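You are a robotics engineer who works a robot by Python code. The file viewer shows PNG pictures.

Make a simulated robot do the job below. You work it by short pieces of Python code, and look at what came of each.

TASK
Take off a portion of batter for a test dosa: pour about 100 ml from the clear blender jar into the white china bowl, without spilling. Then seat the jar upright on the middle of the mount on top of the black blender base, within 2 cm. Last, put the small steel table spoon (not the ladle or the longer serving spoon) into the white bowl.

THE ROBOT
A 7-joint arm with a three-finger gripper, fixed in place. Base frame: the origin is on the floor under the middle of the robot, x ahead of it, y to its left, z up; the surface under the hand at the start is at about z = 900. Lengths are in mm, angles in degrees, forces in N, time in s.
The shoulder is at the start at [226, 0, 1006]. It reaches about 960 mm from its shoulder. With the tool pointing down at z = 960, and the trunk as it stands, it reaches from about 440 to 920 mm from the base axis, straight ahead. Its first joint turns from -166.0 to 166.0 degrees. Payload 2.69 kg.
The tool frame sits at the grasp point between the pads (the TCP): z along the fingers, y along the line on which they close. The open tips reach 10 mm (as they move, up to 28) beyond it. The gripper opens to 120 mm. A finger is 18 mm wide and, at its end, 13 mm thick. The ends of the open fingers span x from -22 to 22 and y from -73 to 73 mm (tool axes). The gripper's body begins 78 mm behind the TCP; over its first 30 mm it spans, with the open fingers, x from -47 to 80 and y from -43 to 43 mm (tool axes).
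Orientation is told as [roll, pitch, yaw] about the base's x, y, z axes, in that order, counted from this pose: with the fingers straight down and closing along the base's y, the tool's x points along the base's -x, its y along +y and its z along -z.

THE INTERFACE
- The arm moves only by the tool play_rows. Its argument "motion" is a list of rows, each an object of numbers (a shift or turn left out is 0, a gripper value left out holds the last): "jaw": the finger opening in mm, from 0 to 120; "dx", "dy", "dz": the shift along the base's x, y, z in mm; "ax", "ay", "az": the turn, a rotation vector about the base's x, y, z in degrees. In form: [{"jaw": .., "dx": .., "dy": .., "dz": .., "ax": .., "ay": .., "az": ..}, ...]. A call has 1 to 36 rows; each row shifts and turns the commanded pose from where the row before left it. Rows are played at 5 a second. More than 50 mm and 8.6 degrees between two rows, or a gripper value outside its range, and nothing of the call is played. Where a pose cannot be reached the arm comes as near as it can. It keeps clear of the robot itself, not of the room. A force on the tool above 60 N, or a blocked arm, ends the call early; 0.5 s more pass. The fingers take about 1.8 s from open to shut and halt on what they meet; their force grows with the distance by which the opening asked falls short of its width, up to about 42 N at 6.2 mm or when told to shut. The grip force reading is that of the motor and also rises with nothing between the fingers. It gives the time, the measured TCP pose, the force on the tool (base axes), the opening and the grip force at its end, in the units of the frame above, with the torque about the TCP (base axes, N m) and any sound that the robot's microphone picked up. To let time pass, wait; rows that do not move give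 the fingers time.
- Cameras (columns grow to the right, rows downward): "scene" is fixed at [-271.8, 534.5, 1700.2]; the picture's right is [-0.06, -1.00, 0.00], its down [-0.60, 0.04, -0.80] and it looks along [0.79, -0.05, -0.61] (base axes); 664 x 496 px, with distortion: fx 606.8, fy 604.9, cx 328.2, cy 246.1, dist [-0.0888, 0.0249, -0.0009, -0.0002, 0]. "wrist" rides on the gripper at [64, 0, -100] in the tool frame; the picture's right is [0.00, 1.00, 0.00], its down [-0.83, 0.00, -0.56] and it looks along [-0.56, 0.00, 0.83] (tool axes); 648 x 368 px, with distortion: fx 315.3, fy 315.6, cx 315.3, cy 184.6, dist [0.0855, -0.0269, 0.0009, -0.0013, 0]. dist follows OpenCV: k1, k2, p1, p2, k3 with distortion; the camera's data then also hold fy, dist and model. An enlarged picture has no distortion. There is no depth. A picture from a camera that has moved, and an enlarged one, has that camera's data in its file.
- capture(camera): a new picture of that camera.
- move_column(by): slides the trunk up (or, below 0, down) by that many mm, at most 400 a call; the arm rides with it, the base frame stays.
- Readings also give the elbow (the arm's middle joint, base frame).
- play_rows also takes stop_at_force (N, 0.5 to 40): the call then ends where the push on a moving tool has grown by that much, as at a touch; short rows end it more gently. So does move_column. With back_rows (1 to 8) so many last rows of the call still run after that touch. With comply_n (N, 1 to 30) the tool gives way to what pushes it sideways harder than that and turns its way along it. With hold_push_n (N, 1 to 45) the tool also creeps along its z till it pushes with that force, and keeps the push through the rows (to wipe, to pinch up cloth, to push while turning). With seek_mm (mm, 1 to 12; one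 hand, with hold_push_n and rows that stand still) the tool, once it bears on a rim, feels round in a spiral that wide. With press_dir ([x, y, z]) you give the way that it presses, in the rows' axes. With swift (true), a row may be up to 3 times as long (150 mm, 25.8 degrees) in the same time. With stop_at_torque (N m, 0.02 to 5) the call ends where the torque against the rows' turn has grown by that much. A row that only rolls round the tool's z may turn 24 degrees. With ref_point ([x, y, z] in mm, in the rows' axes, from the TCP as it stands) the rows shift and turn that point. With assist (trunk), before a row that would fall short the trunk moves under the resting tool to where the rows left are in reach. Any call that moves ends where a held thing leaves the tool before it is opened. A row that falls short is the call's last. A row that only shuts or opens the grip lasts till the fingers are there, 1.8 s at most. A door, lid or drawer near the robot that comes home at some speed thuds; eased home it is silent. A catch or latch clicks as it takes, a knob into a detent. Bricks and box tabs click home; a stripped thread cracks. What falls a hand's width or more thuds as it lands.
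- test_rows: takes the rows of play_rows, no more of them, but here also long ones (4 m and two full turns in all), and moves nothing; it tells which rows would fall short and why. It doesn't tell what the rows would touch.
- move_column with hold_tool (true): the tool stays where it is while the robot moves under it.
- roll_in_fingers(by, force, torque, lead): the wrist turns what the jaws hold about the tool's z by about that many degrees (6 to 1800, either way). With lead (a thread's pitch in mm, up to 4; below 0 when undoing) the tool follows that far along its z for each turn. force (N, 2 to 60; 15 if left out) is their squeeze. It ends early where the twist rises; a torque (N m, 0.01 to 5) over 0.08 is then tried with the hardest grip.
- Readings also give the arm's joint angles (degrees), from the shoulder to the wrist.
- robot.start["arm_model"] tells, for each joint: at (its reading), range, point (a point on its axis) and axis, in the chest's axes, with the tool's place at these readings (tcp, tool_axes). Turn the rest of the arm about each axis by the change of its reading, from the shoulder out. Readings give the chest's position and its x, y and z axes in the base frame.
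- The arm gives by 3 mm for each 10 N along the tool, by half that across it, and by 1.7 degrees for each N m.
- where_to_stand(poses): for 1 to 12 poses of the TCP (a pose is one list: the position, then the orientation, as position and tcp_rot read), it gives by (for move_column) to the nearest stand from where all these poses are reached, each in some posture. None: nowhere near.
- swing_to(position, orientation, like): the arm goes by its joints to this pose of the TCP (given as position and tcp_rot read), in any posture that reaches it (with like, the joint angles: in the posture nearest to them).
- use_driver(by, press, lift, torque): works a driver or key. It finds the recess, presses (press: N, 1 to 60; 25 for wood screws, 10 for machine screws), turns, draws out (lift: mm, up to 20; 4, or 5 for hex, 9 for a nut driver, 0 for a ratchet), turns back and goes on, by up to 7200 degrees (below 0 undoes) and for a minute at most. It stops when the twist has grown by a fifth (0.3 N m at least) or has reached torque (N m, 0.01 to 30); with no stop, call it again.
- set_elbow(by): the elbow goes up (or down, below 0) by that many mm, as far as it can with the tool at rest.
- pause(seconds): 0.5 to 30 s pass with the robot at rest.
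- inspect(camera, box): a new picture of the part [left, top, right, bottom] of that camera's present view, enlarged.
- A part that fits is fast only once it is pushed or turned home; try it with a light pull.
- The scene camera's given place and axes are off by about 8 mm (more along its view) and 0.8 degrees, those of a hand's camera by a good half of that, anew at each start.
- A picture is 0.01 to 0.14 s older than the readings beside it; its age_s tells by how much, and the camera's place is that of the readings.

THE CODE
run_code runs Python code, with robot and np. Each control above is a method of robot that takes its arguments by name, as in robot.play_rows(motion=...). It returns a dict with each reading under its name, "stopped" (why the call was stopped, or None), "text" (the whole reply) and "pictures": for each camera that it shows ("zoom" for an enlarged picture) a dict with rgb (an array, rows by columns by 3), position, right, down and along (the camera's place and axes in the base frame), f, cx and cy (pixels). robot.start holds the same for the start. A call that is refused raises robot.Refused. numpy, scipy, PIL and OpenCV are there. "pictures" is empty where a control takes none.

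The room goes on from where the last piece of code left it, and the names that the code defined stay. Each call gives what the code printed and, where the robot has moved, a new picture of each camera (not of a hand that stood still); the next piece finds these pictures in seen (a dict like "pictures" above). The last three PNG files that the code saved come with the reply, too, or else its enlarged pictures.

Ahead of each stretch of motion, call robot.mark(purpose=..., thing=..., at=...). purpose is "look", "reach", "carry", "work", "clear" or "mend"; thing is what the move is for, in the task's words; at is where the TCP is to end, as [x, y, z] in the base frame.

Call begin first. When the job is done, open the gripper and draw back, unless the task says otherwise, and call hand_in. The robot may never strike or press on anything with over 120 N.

Request:
begin()

```text
The code runs in /workdir/runs/start0.
time: 0.0
position: [741.5, 101.8, 957.8]
tcp_rot: [0.0, 0.0, 0.0]
contact_force: [0.6, 0.0, -0.6]
wrist_torque: [0.0, 0.0, 0.0]
width: 120.0
gripper_force: 0.1
joint angles: [35.9, 104.8, -76.8, 90.0, -74.7, 102.7, -122.4]
elbow: [524.7, -178.3, 1107.6]
trunk travel left (down, up): [-583.0, 30.0]
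chest position: [125.7, -0.1, 1006.0]
chest axes: [[1.0, 0.0, 0.0], [0.0, 1.0, 0.0], [0.0, 0.0, 1.0]]
at 0 s; pictures: scene, wrist
```

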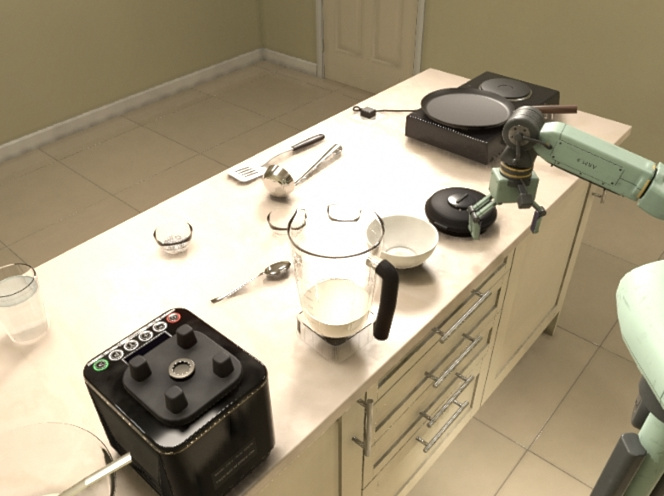

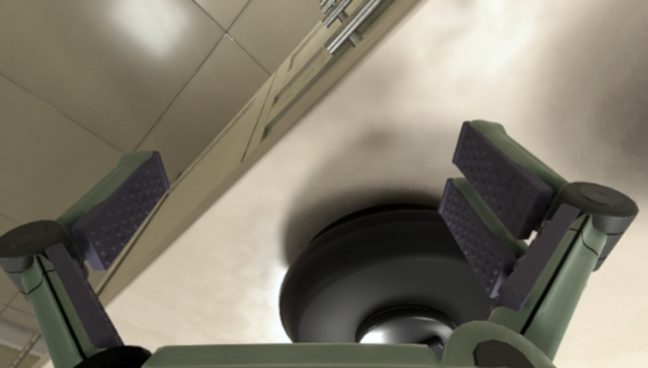

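```python
import cv2, json
from PIL import Image
print(robot.start.keys())
print(robot.start['arm_model'])
for k,v in robot.start['pictures'].items():
    print(k,{a:b for a,b in v.items() if a!='rgb'})
Z={}
def zoom(name,box,cam='scene'):
    r=robot.inspect(camera=cam,box=box)
    p=r['pictures']['zoom']; Z[name]=p
    Image.fromarray(p['rgb']).save(name+'.png')
    print(name,p['rgb'].shape,{a:b for a,b in p.items() if a!='rgb'})
    return p
zoom('jar',[260,190,440,370])
zoom('base',[70,290,290,496])
zoom('spoons',[190,120,370,320])
```

```text
dict_keys(['stopped', 'text', 'time', 'position', 'tcp_rot', 'contact_force', 'wrist_torque', 'width', 'gripper_force', 'joint angles', 'elbow', 'trunk travel left (down, up)', 'chest position', 'chest axes', 'pictures', 'arm_model'])
{'at': [35.9, 104.84, -76.81, 90.04, -74.74, 102.72, -122.44], 'range': [[-164.0, 164.0], [-66.0, 124.0], [-147.0, 147.0], [2.0, 147.0], [-164.0, 164.0], [-115.0, 115.0], [-172.0, 172.0]], 'point': [[100.0, 0.0, 100.0], [100.0, 0.0, 0.0], [184.6, -61.2, 27.7], [400.4, -175.0, 100.0], [488.3, -100.2, 134.4], [616.3, 101.4, 188.3], [616.3, 101.4, 118.3]], 'axis': [[0.0, 0.0, -1.0], [-0.5864, -0.81, 0.0], [0.783, -0.5668, 0.2561], [-0.3358, -0.0386, 0.9412], [0.523, 0.8233, 0.2204], [-0.8441, 0.5361, 0.0006], [-0.0004, 0.0004, -1.0]], 'slides': [False, False, False, False, False, False, False], 'tcp': [616.2, 101.5, -47.1], 'tool_axes': [[-1.0, -0.0003, 0.0004], [-0.0003, 1.0, 0.0004], [-0.0004, 0.0004, -1.0]]}
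scene {'position': array([-271.8,  534.5, 1700.2]), 'right': array([-0.0605, -0.9982,  0.    ]), 'down': array([-0.605 ,  0.0366, -0.7954]), 'along': array([ 0.794 , -0.0481, -0.6061]), 'f': 606.8, 'cx': 328.2, 'cy': 246.1, 'fy': 604.9, 'dist': array([-0.0888,  0.0249, -0.0009, -0.0002,  0.    ]), 'model': 'radial', 'age_s': 0.035}
wrist {'position': array([ 677.9,  101.1, 1059.4]), 'right': array([-4.2e-03,  1.0e+00, -2.0e-04]), 'down': array([0.832 , 0.0036, 0.5547]), 'along': array([ 0.5548,  0.0022, -0.832 ]), 'f': 315.3, 'cx': 315.3, 'cy': 184.6, 'fy': 315.6, 'dist': array([ 0.0855, -0.0269,  0.0009, -0.0013,  0.    ]), 'model': 'radial', 'age_s': 0.022}
jar (498, 664, 3) {'position': array([-271.8,  534.5, 1700.2]), 'right': array([-0.0605, -0.9982,  0.    ]), 'down': array([-0.605 ,  0.0366, -0.7954]), 'along': array([ 0.794 , -0.0481, -0.6061]), 'f': 1663.6, 'cx': 271.6, 'cy': 154.6, 'age_s': 0.035}
base (498, 664, 3) {'position': array([-271.8,  534.5, 1700.2]), 'right': array([-0.0605, -0.9982,  0.    ]), 'down': array([-0.605 ,  0.0366, -0.7954]), 'along': array([ 0.794 , -0.0481, -0.6061]), 'f': 1407.8, 'cx': 685.1, 'cy': -102.5, 'age_s': 0.035}
spoons (498, 664, 3) {'position': array([-271.8,  534.5, 1700.2]), 'right': array([-0.0605, -0.9982,  0.    ]), 'down': array([-0.605 ,  0.0366, -0.7954]), 'along': array([ 0.794 , -0.0481, -0.6061]), 'f': 1495.9, 'cx': 451.8, 'cy': 314.0, 'age_s': 0.035}
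at 0 s; pictures: jar.png, base.png, spoons.png
```

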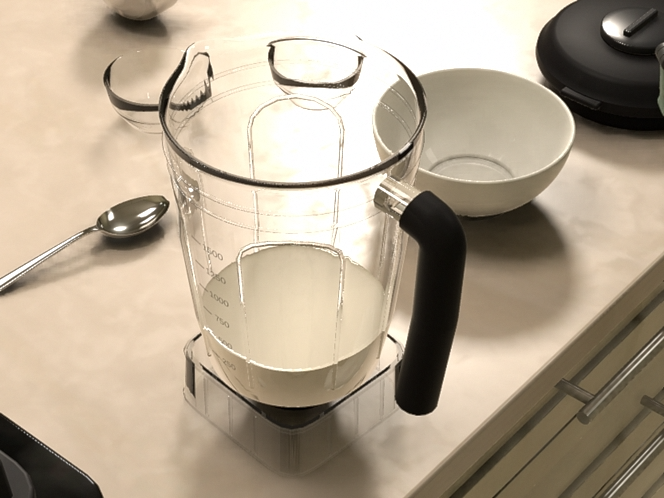

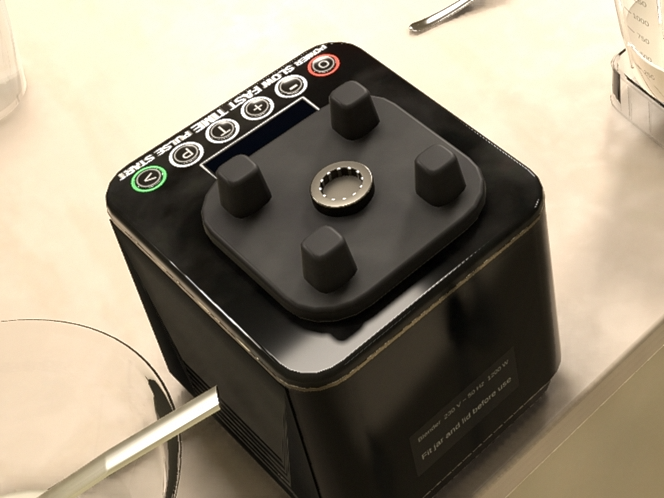

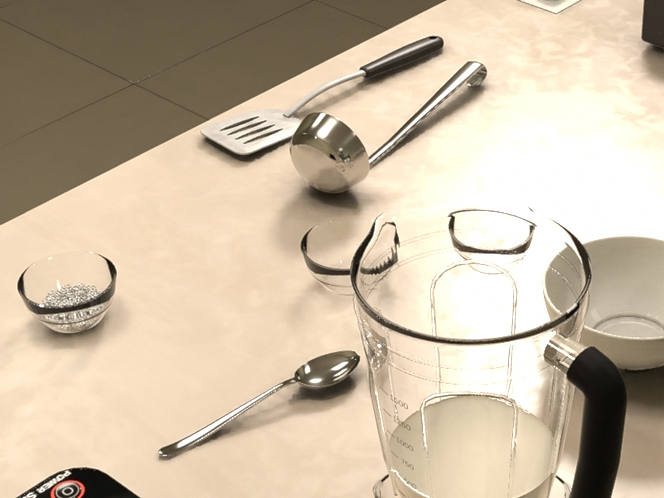

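```python
def ray(p,u,v):
    if 'dist' in p:
        K=np.array([[p['f'],0,p['cx']],[0,p.get('fy',p['f']),p['cy']],[0,0,1]])
        x,y=cv2.undistortPoints(np.array([[[u,v]]],float),K,np.array(p['dist']))[0,0]
    else:
        x,y=(u-p['cx'])/p['f'],(v-p['cy'])/p['f']
    d=np.array(p['along'])+x*np.array(p['right'])+y*np.array(p['down'])
    return np.array(p['position'],float),d/np.linalg.norm(d)
def atz(p,u,v,z):
    o,d=ray(p,u,v); return o+d*(z-o[2])/d[2]
def proj(p,X):
    X=np.atleast_2d(np.array(X,float))-p['position']
    c=np.stack([X@p['right'],X@p['down'],X@p['along']],1)
    if 'dist' in p:
        K=np.array([[p['f'],0,p['cx']],[0,p.get('fy',p['f']),p['cy']],[0,0,1]])
        return cv2.projectPoints(c,np.zeros(3),np.zeros(3),K,np.array(p['dist']))[0][:,0]
    return np.stack([p['cx']+p['f']*c[:,0]/c[:,2],p['cy']+p['f']*c[:,1]/c[:,2]],1)
np.set_printoptions(precision=1,suppress=True)
S=robot.start['pictures']['scene']
def zoom(name,box,cam='scene',up=2):
    r=robot.inspect(camera=cam,box=box)
    p=r['pictures']['zoom']; Z[name]=p
    im=Image.fromarray(p['rgb'])
    if up!=1: im=im.resize((im.width*up,im.height*up),Image.LANCZOS)
    im.save(name+'.png')
    print(name,p['rgb'].shape,p['f'],p['cx'],p['cy'])
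    return p
zoom('jtop',[280,195,408,291])
zoom('jbot',[280,270,408,366])
zoom('bowl',[350,190,470,280])
print(proj(S,[741.5,101.8,957.8]),proj(S,[[741.5,101.8+66,948],[741.5,101.8-66,948]]))
for n,(u,v) in dict(edge1=(365,381),edge2=(520,240),edge3=(630,130),bowl=(402,258),spoon=(277,271),spoonend=(213,301),jar=(336,335)).items(): print(n,atz(S,u,v,900))
```

```text
jtop (498, 664, 3) 3132.5 250.0 264.9
jbot (498, 664, 3) 3116.1 250.2 -123.4
bowl (498, 664, 3) 3328.7 -119.1 310.4
[[503.2 228. ]] [[472.1 232.8]
 [532.3 230.7]]
edge1 [396.  431.7 900. ]
edge2 [772.9  43.7 900. ]
edge3 [1297.  -468.8  900. ]
bowl [725.2 317.1 900. ]
spoon [697.9 581.7 900. ]
spoonend [613.  706.1 900. ]
jar [507.2 473.  900. ]
at 0 s; pictures: jtop.png, jbot.png, bowl.png
```

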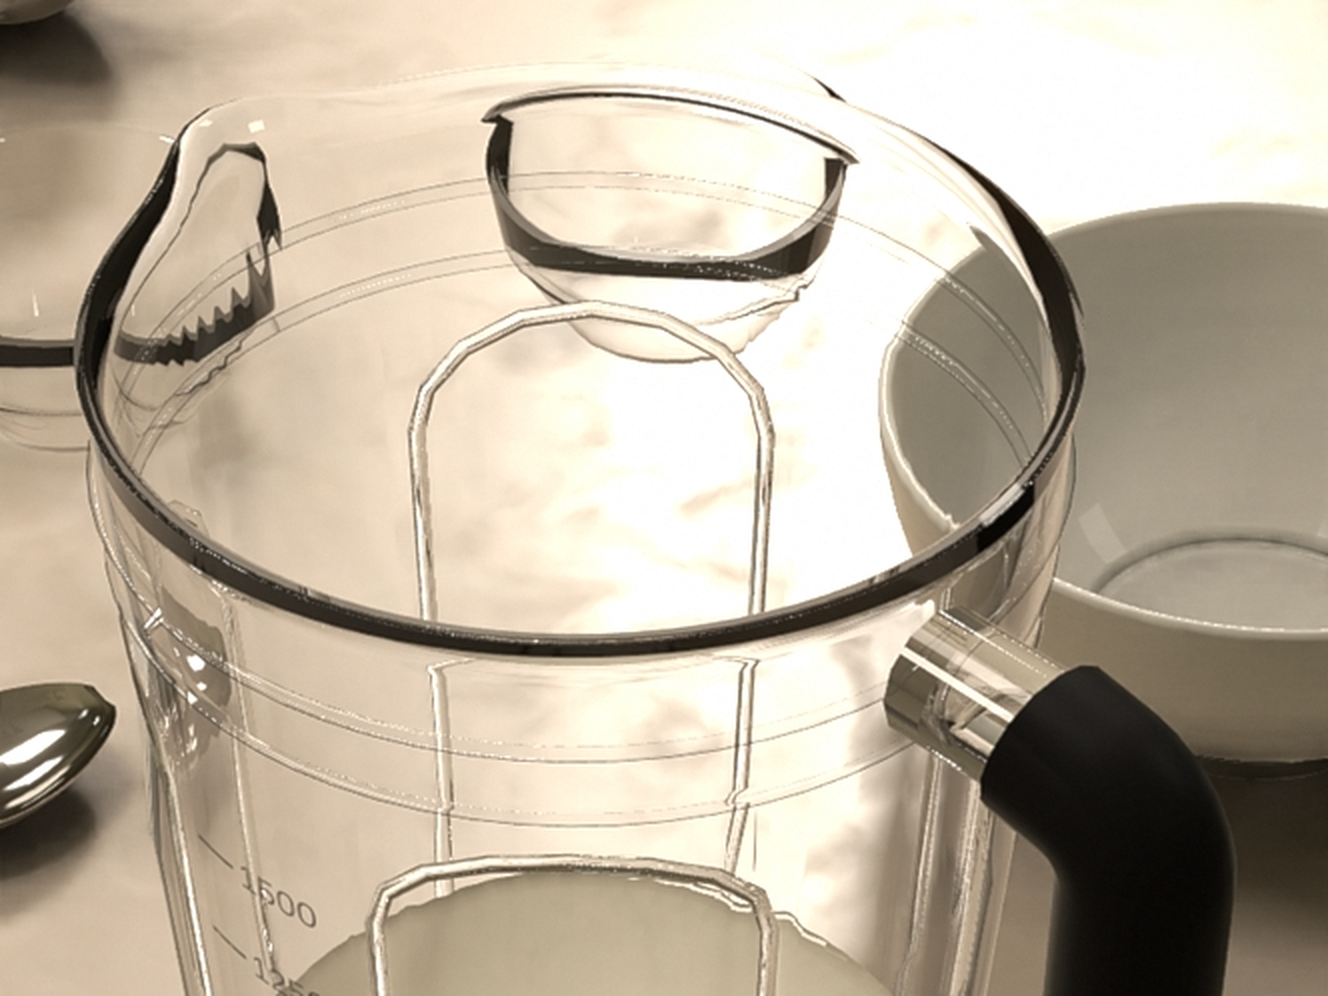

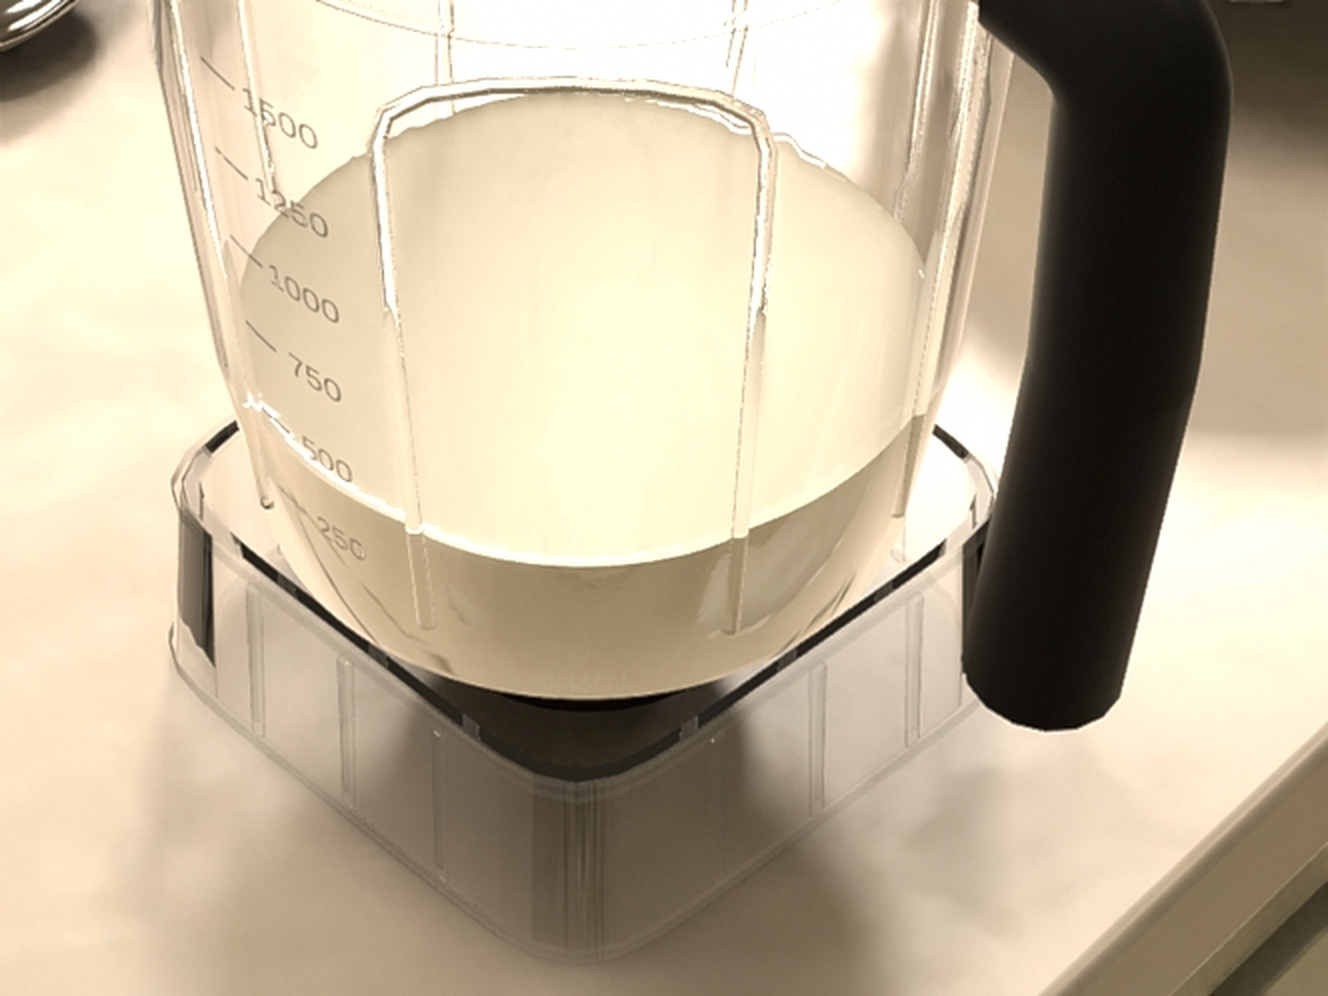

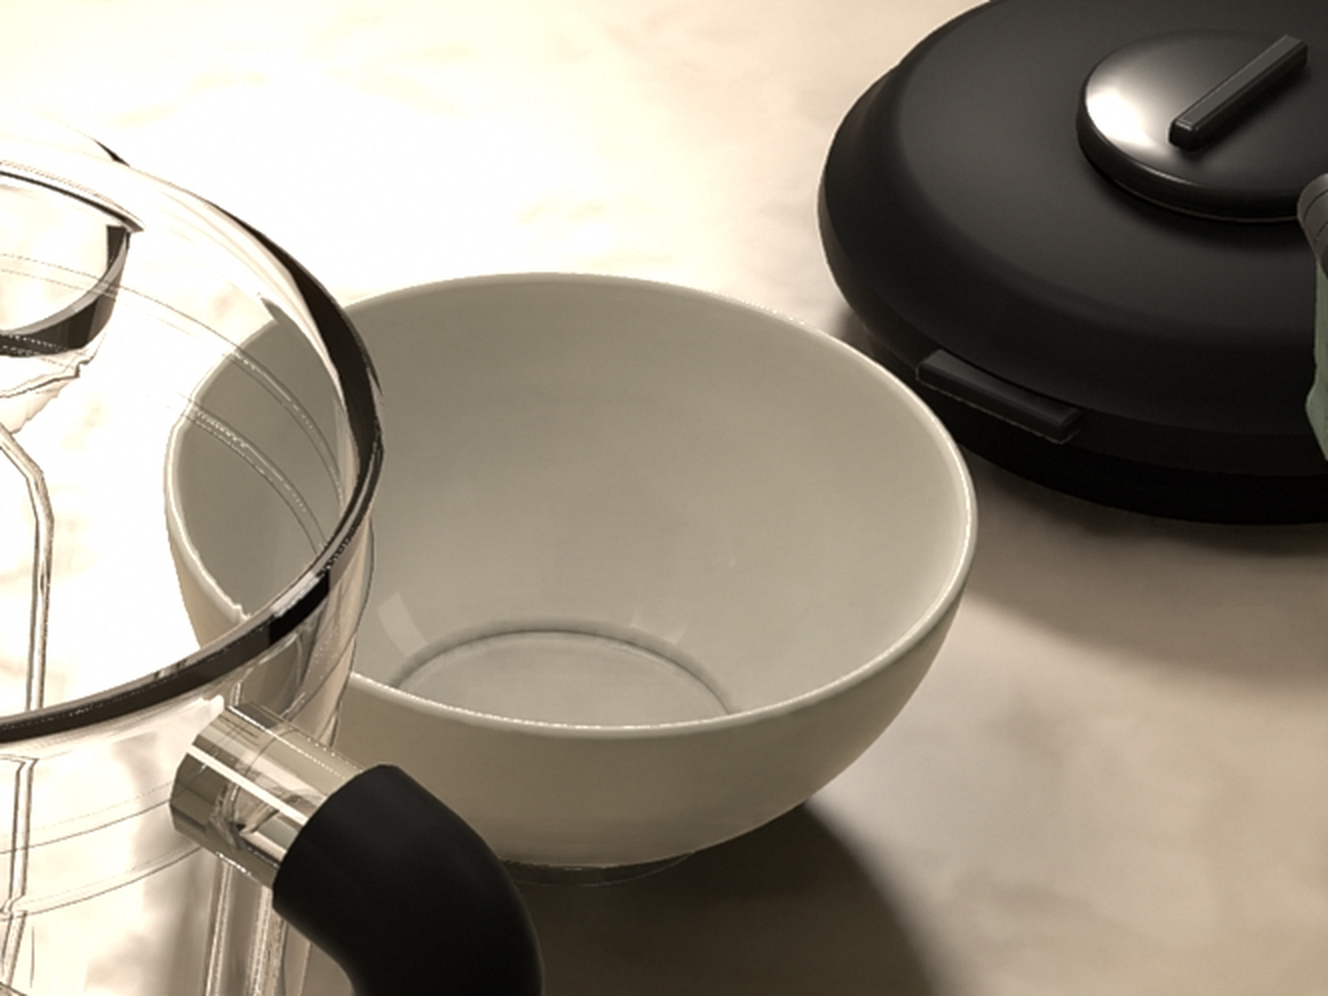

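```python
from scipy.optimize import least_squares
def circ(P):
    P=np.array(P)[:,:2]
    A=np.c_[2*P,np.ones(len(P))]; s=np.linalg.lstsq(A,(P**2).sum(1),rcond=None)[0]
    r=np.sqrt(s[2]+s[0]**2+s[1]**2)
    return s[:2],r,np.std(np.linalg.norm(P-s[:2],axis=1))
p=Z['jbot']
print('foot')
for uv in [(170,640),(185,685),(350,815),(520,942),(585,960),(640,946),(800,832),(975,705)]:
    print(uv,atz(p,uv[0]/2,uv[1]/2,900))
print('foot top')
for z in (935,940,945):
  print(z,[atz(p,uv[0]/2,uv[1]/2,z)[:2] for uv in [(170,490),(585,790),(998,490)]])
rim=[(77,375),(95,455),(170,550),(300,612),(450,647),(600,657),(760,640),(900,597),(1010,525),(1070,430),(1085,360),(1060,260),(980,172),(850,104)]
for z in range(1080,1181,20):
    print(z,circ([atz(Z['jtop'],u/2,v/2,z) for u,v in rim]), atz(Z['jtop'],100,55,z))
liq=[(240,300),(280,440),(350,505),(480,555),(590,566),(700,550),(820,500),(900,430),(925,290),(860,185),(600,92),(300,198)]
for z in range(980,1031,10):
    print(z,circ([atz(Z['jbot'],u/2,v/2,z) for u,v in liq]))
br=[(165,480),(200,385),(350,305),(540,272),(700,290),(850,345),(950,430),(978,520),(945,615),(850,690),(720,730),(600,738),(480,727),(370,692)]
for z in range(950,981,10):
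    print(z,circ([atz(Z['bowl'],u/2,v/2,z) for u,v in br]))
bf=[(400,680),(440,650),(500,632),(560,628),(620,640),(690,672),(728,710)]
for z in (905,910,915): print(z,circ([atz(Z['bowl'],u/2,v/2,z) for u,v in bf]))
print(atz(Z['bowl'],570/2,885/2,900))
zoom('grip',[450,150,570,250])
zoom('mount',[110,310,260,430])
zoom('left',[0,360,170,496])
```

```text
foot
(170, 640) [519.3 545.7 900. ]
(185, 685) [508.1 543.2 900. ]
(350, 815) [475.3 515.3 900. ]
(520, 942) [444.5 487.8 900. ]
(585, 960) [439.9 477.1 900. ]
(640, 946) [442.4 467.5 900. ]
(800, 832) [466.6 437.9 900. ]
(975, 705) [494.8 404.1 900. ]
foot top
935 [array([521.3, 544.5]), array([445.8, 476.9]), array([512.5, 399.6])]
940 [array([516.1, 544.4]), array([441.2, 477.3]), array([507.4, 400.4])]
945 [array([511. , 544.4]), array([436.5, 477.7]), array([502.3, 401.3])]
1080 (array([593.1, 468.9]), np.float64(87.10957670853712), np.float64(0.9283614596436649)) [ 667.7  531.4 1080. ]
1100 (array([565.2, 471. ]), np.float64(84.30049651799952), np.float64(0.8984239730379621)) [ 637.4  531.5 1100. ]
1120 (array([537.3, 473.2]), np.float64(81.49141632746246), np.float64(0.8684864864322384)) [ 607.1  531.6 1120. ]
1140 (array([509.4, 475.3]), np.float64(78.68233613692601), np.float64(0.8385489998265291)) [ 576.8  531.7 1140. ]
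1160 (array([481.6, 477.4]), np.float64(75.87325594638735), np.float64(0.8086115132208035)) [ 546.5  531.8 1160. ]
1180 (array([453.7, 479.5]), np.float64(73.06417575584939), np.float64(0.7786740266150838)) [ 516.2  531.9 1180. ]
980 (array([512.1, 472.7]), np.float64(59.08914874516416), np.float64(0.47052206052307166))
990 (array([501.2, 473.6]), np.float64(58.26869402779153), np.float64(0.46398884668629903))
1000 (array([490.4, 474.4]), np.float64(57.44823931041619), np.float64(0.4574556328495745))
1010 (array([479.5, 475.3]), np.float64(56.62778459304444), np.float64(0.4509224190128328))
1020 (array([468.6, 476.1]), np.float64(55.807329875673304), np.float64(0.4443892051760484))
1030 (array([457.7, 477. ]), np.float64(54.98687515829885), np.float64(0.4378559913393198))
950 (array([741.8, 318. ]), np.float64(76.05950091833856), np.float64(1.1574117492221512))
960 (array([728.3, 320.9]), np.float64(75.04564460110797), np.float64(1.1419837067104899))
970 (array([714.7, 323.8]), np.float64(74.03178828388596), np.float64(1.1265556641988326))
980 (array([701.2, 326.7]), np.float64(73.01793196665639), np.float64(1.1111276216871904))
905 (array([723.8, 320.3]), np.float64(34.38721023242976), np.float64(0.19349897696977023))
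910 (array([717.5, 321.6]), np.float64(34.17099286428754), np.float64(0.19228230835184715))
915 (array([711.3, 323. ]), np.float64(33.95477549611463), np.float64(0.1910656397341678))
[685.2 323.9 900. ]
grip (498, 664, 3) 2965.6 -567.3 478.0
mount (498, 664, 3) 2436.2 915.9 -258.0
left (498, 664, 3) 2074.4 1188.4 -394.6
at 0 s; pictures: grip.png, mount.png, left.png
```

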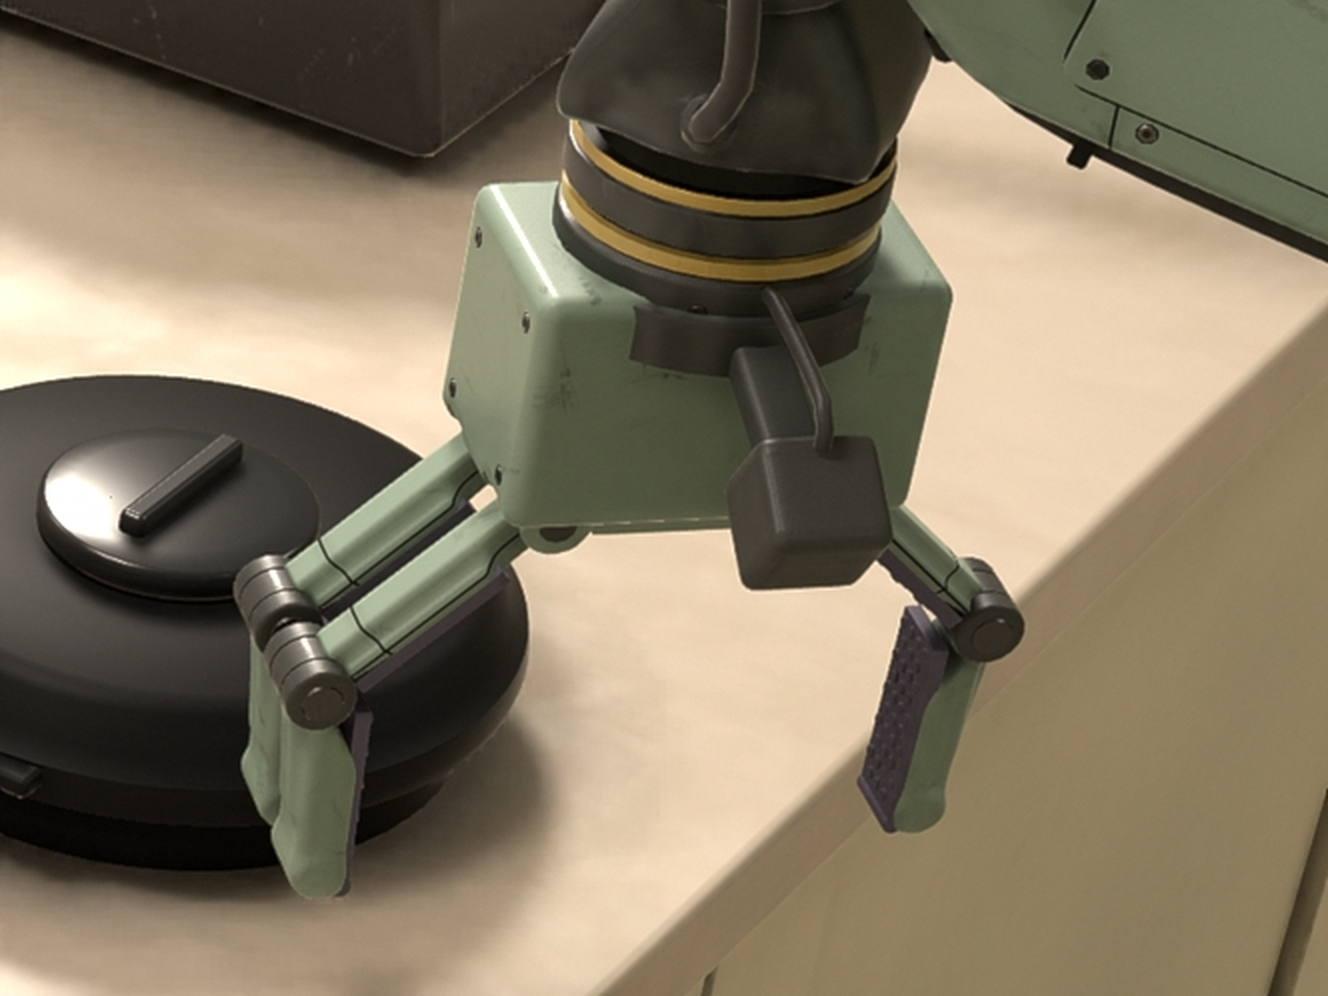

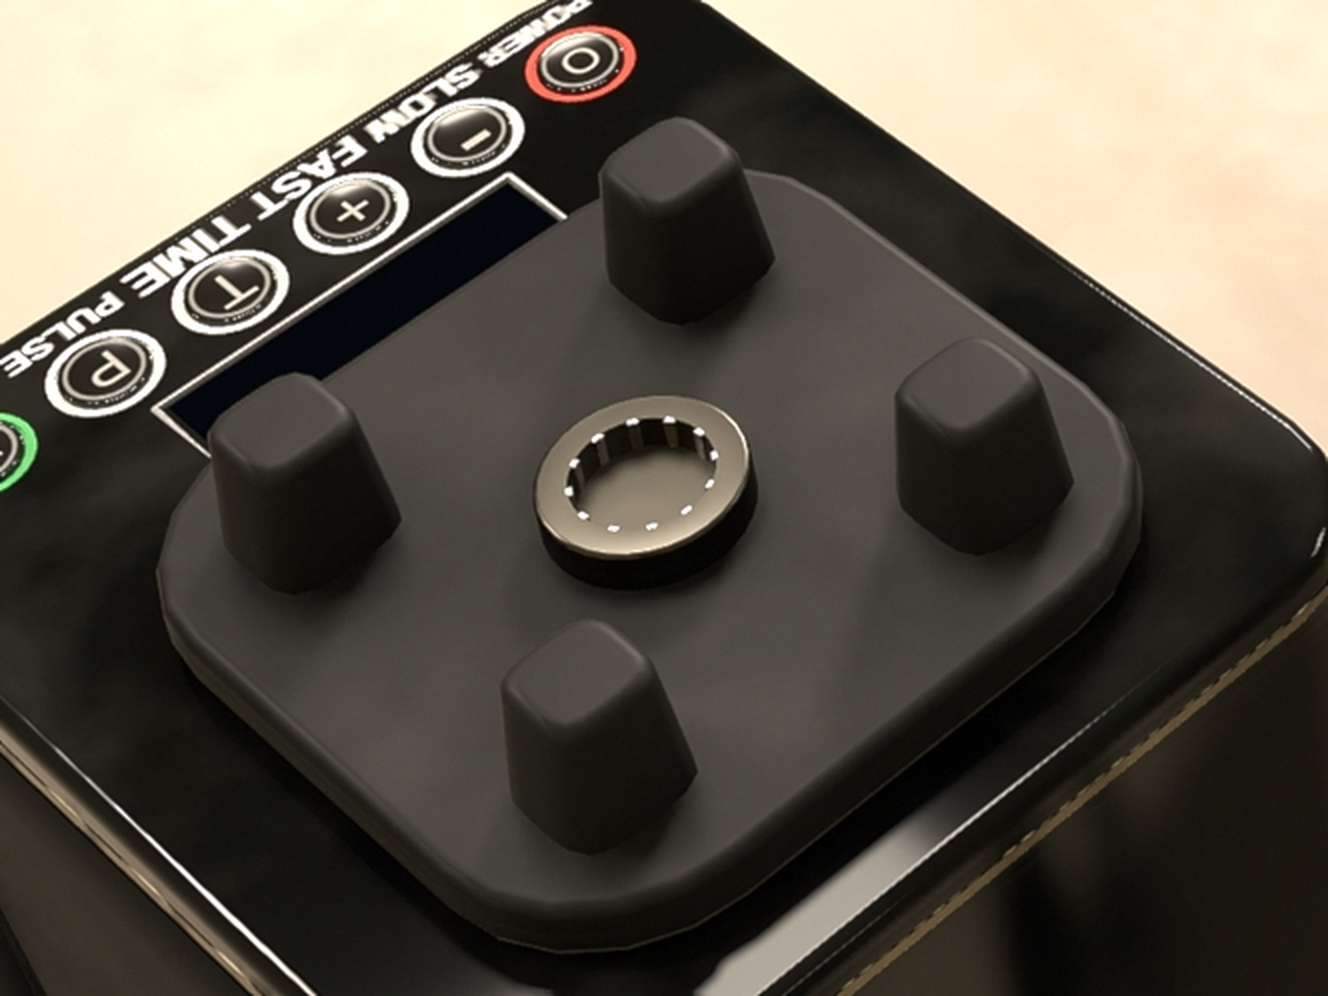

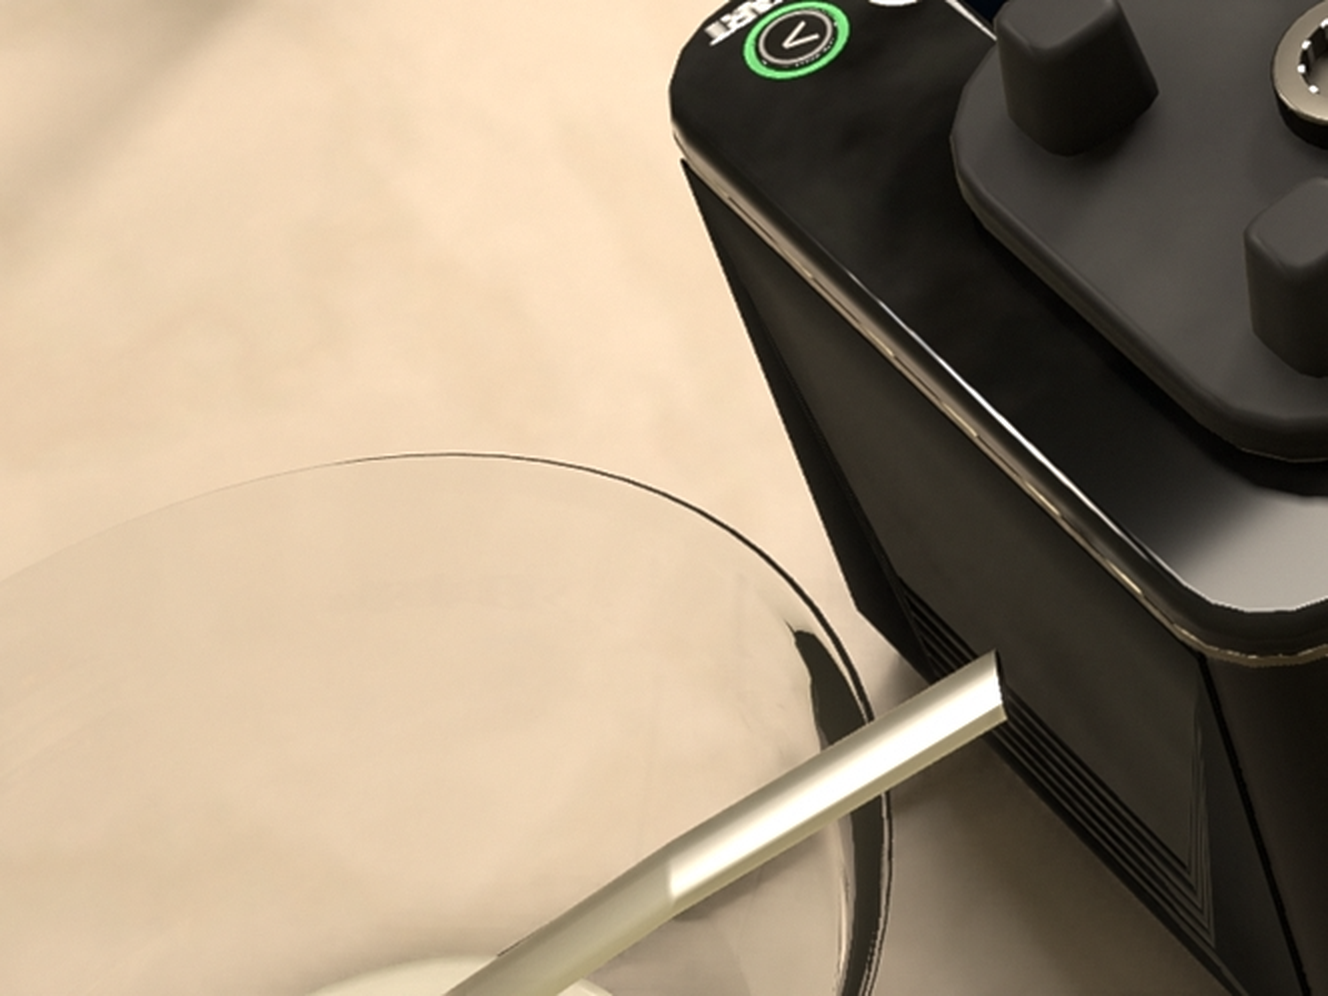

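```python
print(2*proj(Z['grip'],[[719.5,161.8,947.8],[732.5,41.8,947.8],[750.5,41.8,947.8],[677.9,101.1,1059.4]]))
W0=robot.start['pictures']['wrist']
print('edge in wrist',[atz(W0,u,v,900) for u,v in [(425,0),(300,120),(200,213),(105,303)]])
print('edge in scene',[atz(Z['grip'],u/2,v/2,900) for u,v in [(600,995),(1020,585),(1328,292)]],[atz(Z['jbot'],u/2,v/2,900) for u,v in [(1040,995),(1328,722)]])
print(proj(W0,[[719.5,161.8,947.8],[763.5,161.8,947.8],[732.5,41.8,947.8],[750.5,41.8,947.8]]))
m=Z['mount']
for z in (1060,1080,1100,1120):
    P=np.array([atz(m,u/2,v/2,z+22) for u,v in [(672,157),(968,380),(577,668),(283,417)]])
    print(z,atz(m,643/2,475/2,z+6),P[:,:2].tolist().__len__(),P.mean(0),[ (np.linalg.norm(P[i]-P[i-1]).round(1),np.degrees(np.arctan2(*(P[i]-P[i-1])[[1,0]])).round(1)) for i in range(4)])
zoom('base2',[70,330,290,496])
r=robot.inspect(camera='wrist',box=[0,0,648,368]);Z['w0']=r['pictures']['zoom'];Image.fromarray(Z['w0']['rgb']).resize((1296,736)).save('w0.png');print(Z['w0']['rgb'].shape)
zoom('draw',[340,260,540,460])
```

```text
[[333.1 885.8]
 [867.3 829.8]
 [840.1 781.2]
 [778.2 544.3]]
edge in wrist [array([689.1, 148.1, 900. ]), array([742.9,  93.2, 900. ]), array([806.2,  28.1, 900. ]), array([894. , -59.5, 900. ])]
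edge in scene [array([739.1,  89.7, 900. ]), array([893. , -59.5, 900. ]), array([1022.9, -187.7,  900. ])] [array([427.5, 401.3, 900. ]), array([486.9, 342.6, 900. ])]
[[483.5 109.4]
 [452.6 206.4]
 [159.5 141. ]
 [171.5 180.5]]
1060 [ 294.5  702.1 1066. ] 4 [ 297.3  702.8 1082. ] [(np.float64(81.0), np.float64(-44.9)), (np.float64(79.6), np.float64(-134.7)), (np.float64(81.0), np.float64(135.2)), (np.float64(79.7), np.float64(45.3))]
1080 [ 276.7  696.8 1086. ] 4 [ 278.9  697.3 1102. ] [(np.float64(78.4), np.float64(-44.9)), (np.float64(77.1), np.float64(-134.7)), (np.float64(78.3), np.float64(135.2)), (np.float64(77.1), np.float64(45.3))]
1100 [ 258.8  691.5 1106. ] 4 [ 260.5  691.9 1122. ] [(np.float64(75.8), np.float64(-44.9)), (np.float64(74.5), np.float64(-134.7)), (np.float64(75.7), np.float64(135.2)), (np.float64(74.6), np.float64(45.3))]
1120 [ 241.   686.2 1126. ] 4 [ 242.1  686.4 1142. ] [(np.float64(73.1), np.float64(-44.9)), (np.float64(71.9), np.float64(-134.7)), (np.float64(73.1), np.float64(135.2)), (np.float64(72.0), np.float64(45.3))]
base2 (498, 664, 3) 1732.3 766.5 -240.9
(372, 648, 3)
draw (498, 664, 3) 1469.3 55.4 -33.8
at 0 s; pictures: base2.png, w0.png, draw.png
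```

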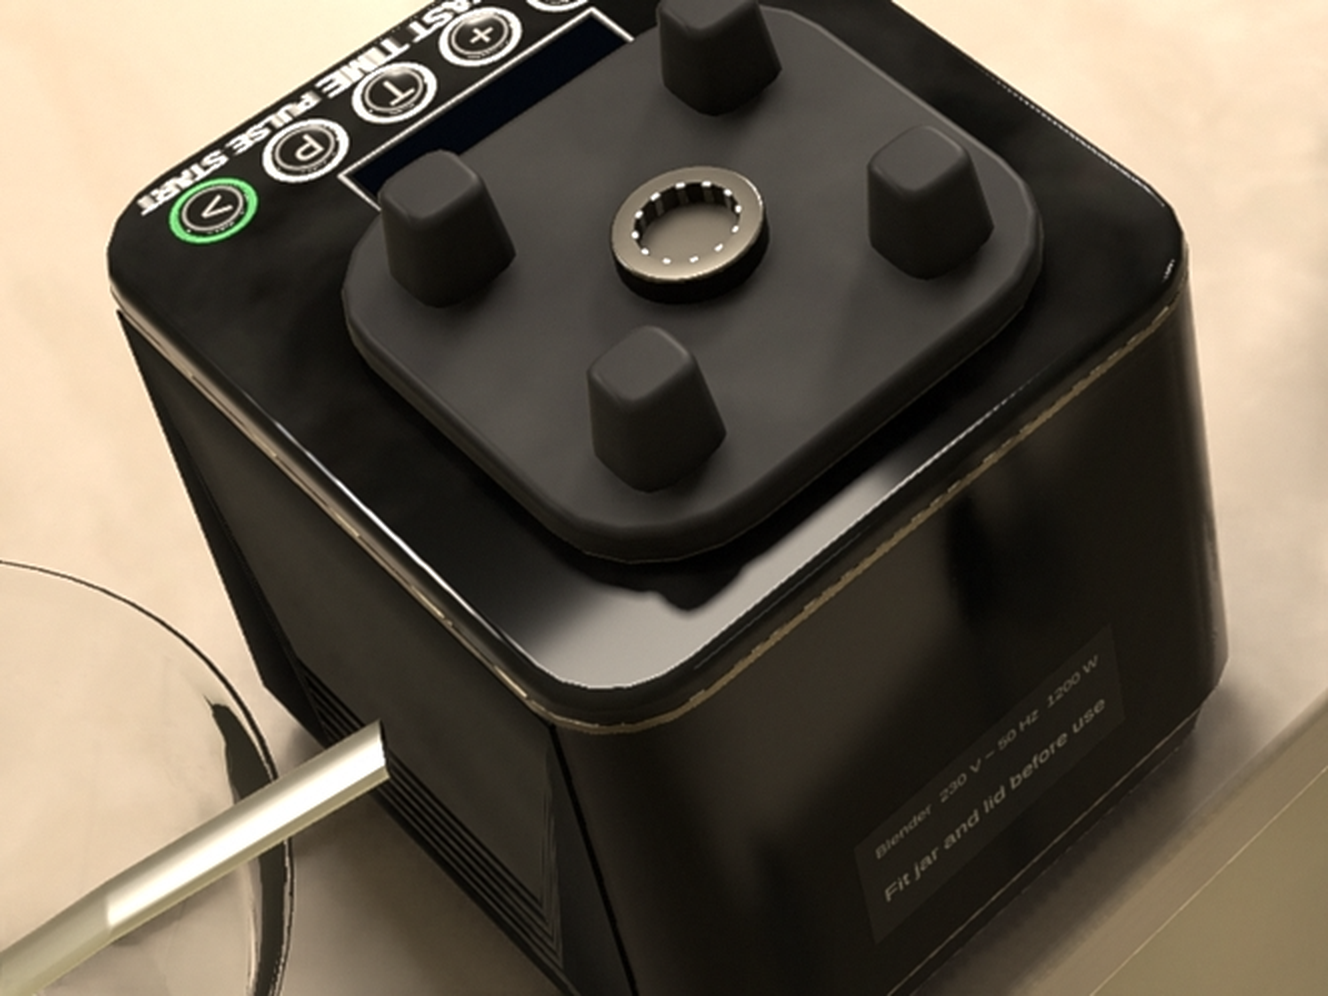

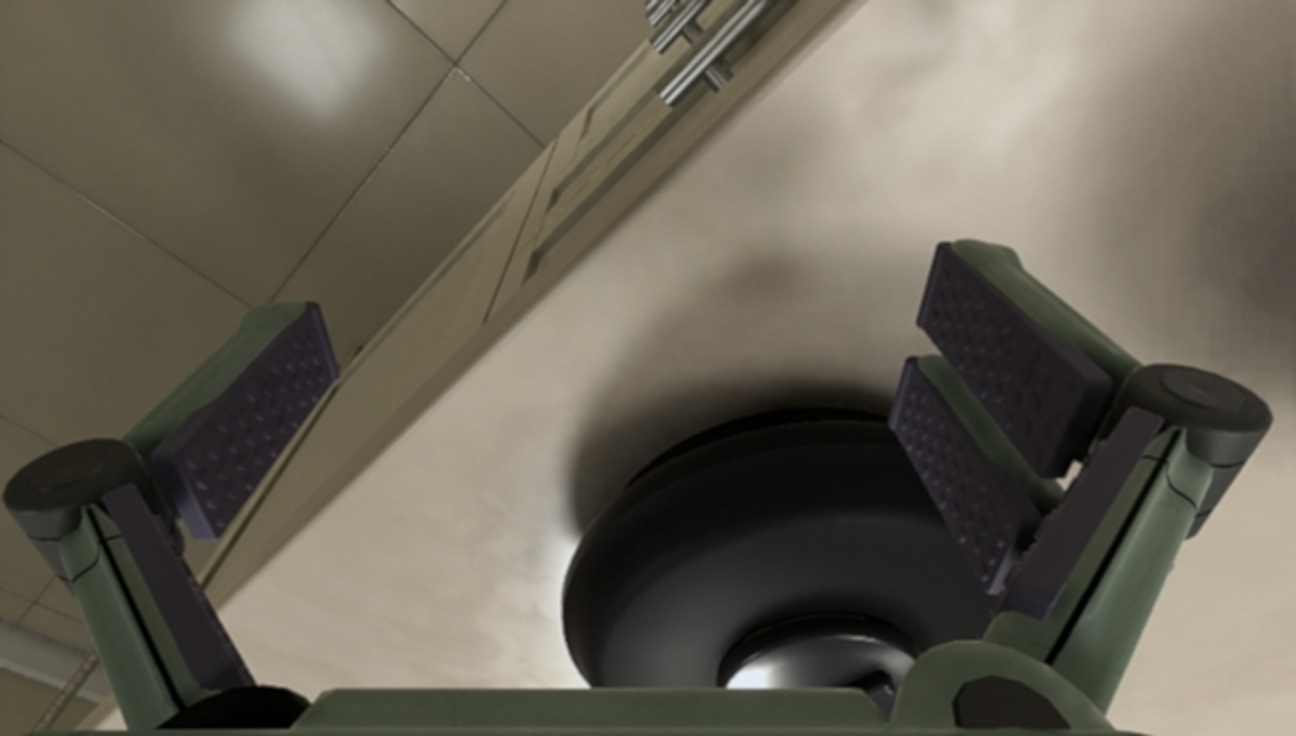

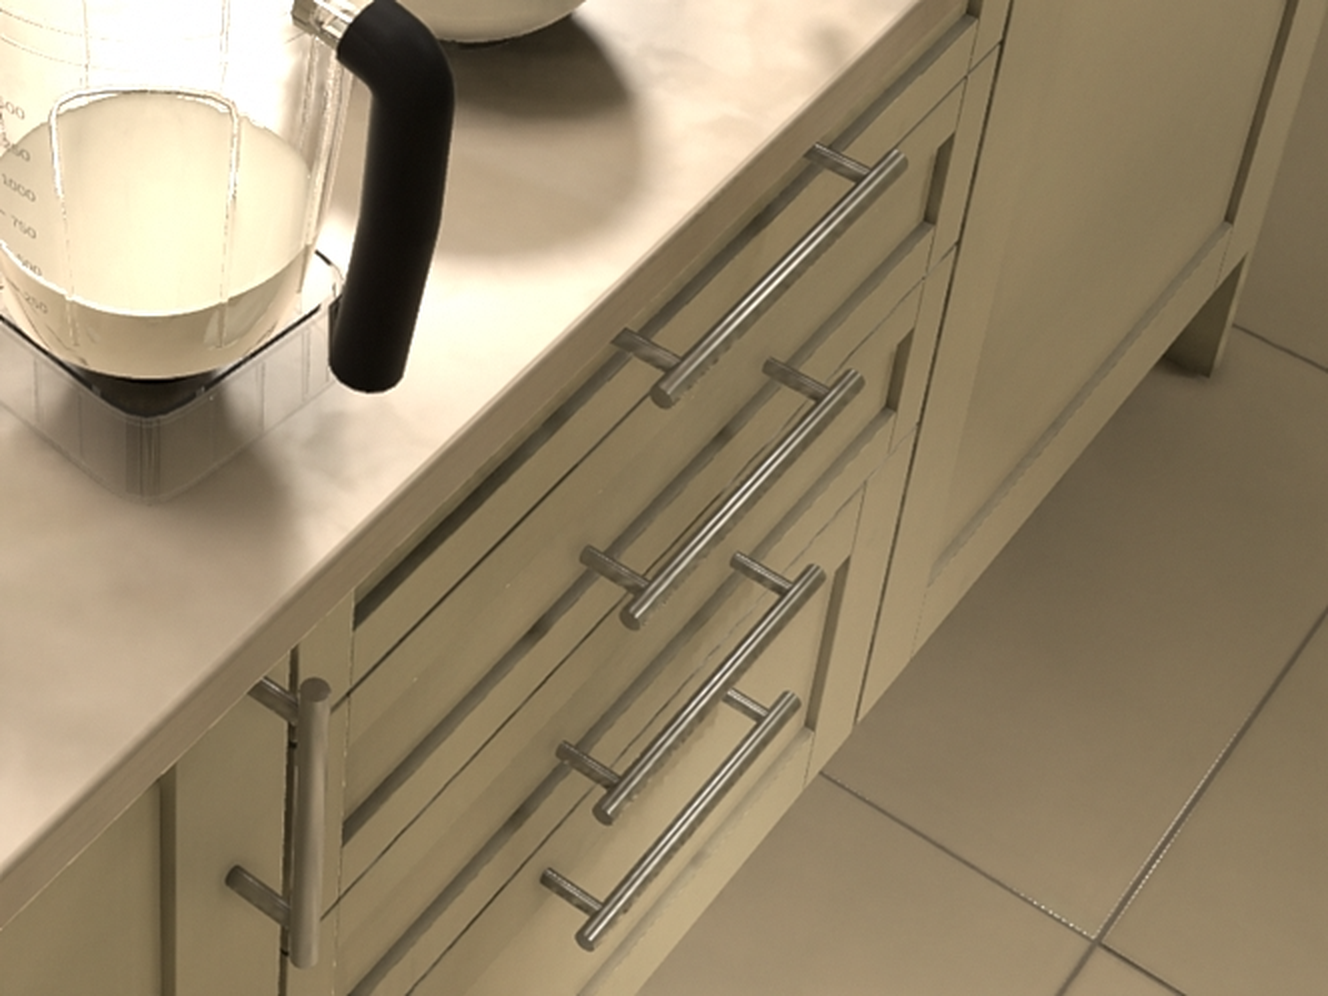

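```python
def onplane(p,u,v,P0,n):
    o,d=ray(p,u,v); return o+d*((np.array(P0)-o)@n)/(d@n)
JC=np.array([507.5,474.5,900]); a=np.radians(40); er=np.array([np.cos(a),np.sin(a),0]); et=np.array([-np.sin(a),np.cos(a),0])
for nm,uv in [('jtop',(915,665)),('jtop',(1030,730)),('jtop',(1140,850)),('jbot',(1142,100)),('jbot',(1130,240)),('jbot',(1113,370)),('jbot',(1080,530)),('jbot',(1044,680))]:
    X=onplane(Z[nm],uv[0]/2,uv[1]/2,JC,et); print(uv,X,'r',((X-JC)@er).round(1),'dist',np.linalg.norm(X-S['position']).round(0), 'mm/px',((X-S['position'])@S['along']/Z[nm]['f']/2).round(4))
# scale ticks on the left side
for vol,uv in [(1500,(218,75)),(1250,(232,163)),(1000,(247,251)),(750,(262,336)),(500,(277,420)),(250,(295,503))]:
    X=onplane(Z['jbot'],uv[0]/2,uv[1]/2,JC,er); print(vol,X,((X-JC)@et).round(1))
# silhouette radii
def sil(p,u,v):
    o,d=ray(p,u,v); t=((JC-o)[:2]@d[:2])/(d[:2]@d[:2]); X=o+d*t; return np.linalg.norm((X-JC)[:2]).round(1),X[2].round(1)
print([sil(Z['jbot'],u/2,v/2) for u,v in [(155,50),(190,240),(228,390),(275,540),(320,620),(985,130),(950,380),(905,520),(860,610)]])
print([sil(Z['jtop'],u/2,v/2) for u,v in [(77,375),(87,480),(118,620),(1085,360),(1075,480),(1045,620)]])
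b=Z['base2']
N=np.array([1,1,0])/2**.5; T=np.array([-1,1,0])/2**.5
for uv in [(1195,735),(1040,868),(890,995),(560,990),(400,790)]:
    X=atz(b,uv[0]/2,uv[1]/2,900); print(uv,X,X@N,X@T)
for z in (1050,1060,1070,1080,1090):
    print(z,[( (atz(b,u/2,v/2,z)@N).round(0),(atz(b,u/2,v/2,z)@T).round(0)) for u,v in [(700,697),(1150,322),(520,692),(130,305),(1100,145)]])
```

```text
(915, 665) [ 452.9  428.7 1118.8] r -71.3 dist 935.0 mm/px 0.1489
(1030, 730) [ 435.2  413.8 1120. ] r -94.4 dist 922.0 mm/px 0.1467
(1140, 850) [ 418.   399.4 1110.8] r -116.8 dist 917.0 mm/px 0.1455
(1142, 100) [ 417.   398.6 1106.2] r -118.1 dist 920.0 mm/px 0.1466
(1130, 240) [ 417.1  398.6 1078.7] r -118.0 dist 938.0 mm/px 0.1493
(1113, 370) [ 418.   399.4 1051.5] r -116.8 dist 957.0 mm/px 0.152
(1080, 530) [ 421.1  402.  1014.8] r -112.8 dist 984.0 mm/px 0.1559
(1044, 680) [424.9 405.2 978. ] r -107.9 dist 1012.0 mm/px 0.16
1500 [ 457.9  533.6 1083.3] 77.1
1250 [ 459.3  531.9 1064.1] 74.9
1000 [ 460.9  530.  1044.4] 72.5
750 [ 462.6  528.1 1024.7] 69.9
500 [ 464.2  526.  1004.6] 67.3
250 [466.4 523.5 983.9] 63.9
[(np.float64(69.1), np.float64(1047.9)), (np.float64(64.7), np.float64(1006.0)), (np.float64(59.2), np.float64(971.2)), (np.float64(52.0), np.float64(934.8)), (np.float64(44.5), np.float64(914.4)), (np.float64(67.0), np.float64(1032.3)), (np.float64(63.7), np.float64(976.0)), (np.float64(57.4), np.float64(942.1)), (np.float64(50.4), np.float64(919.1))]
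[(np.float64(77.6), np.float64(1139.4)), (np.float64(76.9), np.float64(1119.2)), (np.float64(73.1), np.float64(1091.2)), (np.float64(76.6), np.float64(1143.8)), (np.float64(76.4), np.float64(1121.0)), (np.float64(73.2), np.float64(1093.1))]
(1195, 735) [259.1 590.7 900. ] 600.8410552246432 234.47018370475806
(1040, 868) [223.4 629.  900. ] 602.783819602249 286.7882750902712
(890, 995) [191.6 663.8 900. ] 604.8862824176612 333.91389931015846
(560, 990) [197.8 744.5 900. ] 666.3308717560708 386.6067658091829
(400, 790) [255.4 794.5 900. ] 742.378009718272 381.17165283760005
1050 [(np.float64(609.0), np.float64(361.0)), (np.float64(611.0), np.float64(227.0)), (np.float64(639.0), np.float64(386.0)), (np.float64(797.0), np.float64(385.0)), (np.float64(661.0), np.float64(197.0))]
1060 [(np.float64(602.0), np.float64(364.0)), (np.float64(604.0), np.float64(233.0)), (np.float64(632.0), np.float64(389.0)), (np.float64(787.0), np.float64(388.0)), (np.float64(654.0), np.float64(203.0))]
1070 [(np.float64(596.0), np.float64(368.0)), (np.float64(598.0), np.float64(238.0)), (np.float64(625.0), np.float64(392.0)), (np.float64(778.0), np.float64(391.0)), (np.float64(646.0), np.float64(208.0))]
1080 [(np.float64(589.0), np.float64(371.0)), (np.float64(591.0), np.float64(243.0)), (np.float64(618.0), np.float64(395.0)), (np.float64(769.0), np.float64(394.0)), (np.float64(639.0), np.float64(214.0))]
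1090 [(np.float64(583.0), np.float64(374.0)), (np.float64(585.0), np.float64(248.0)), (np.float64(611.0), np.float64(397.0)), (np.float64(759.0), np.float64(396.0)), (np.float64(632.0), np.float64(220.0))]
at 0 s; pictures: none, as the robot has not moved
```

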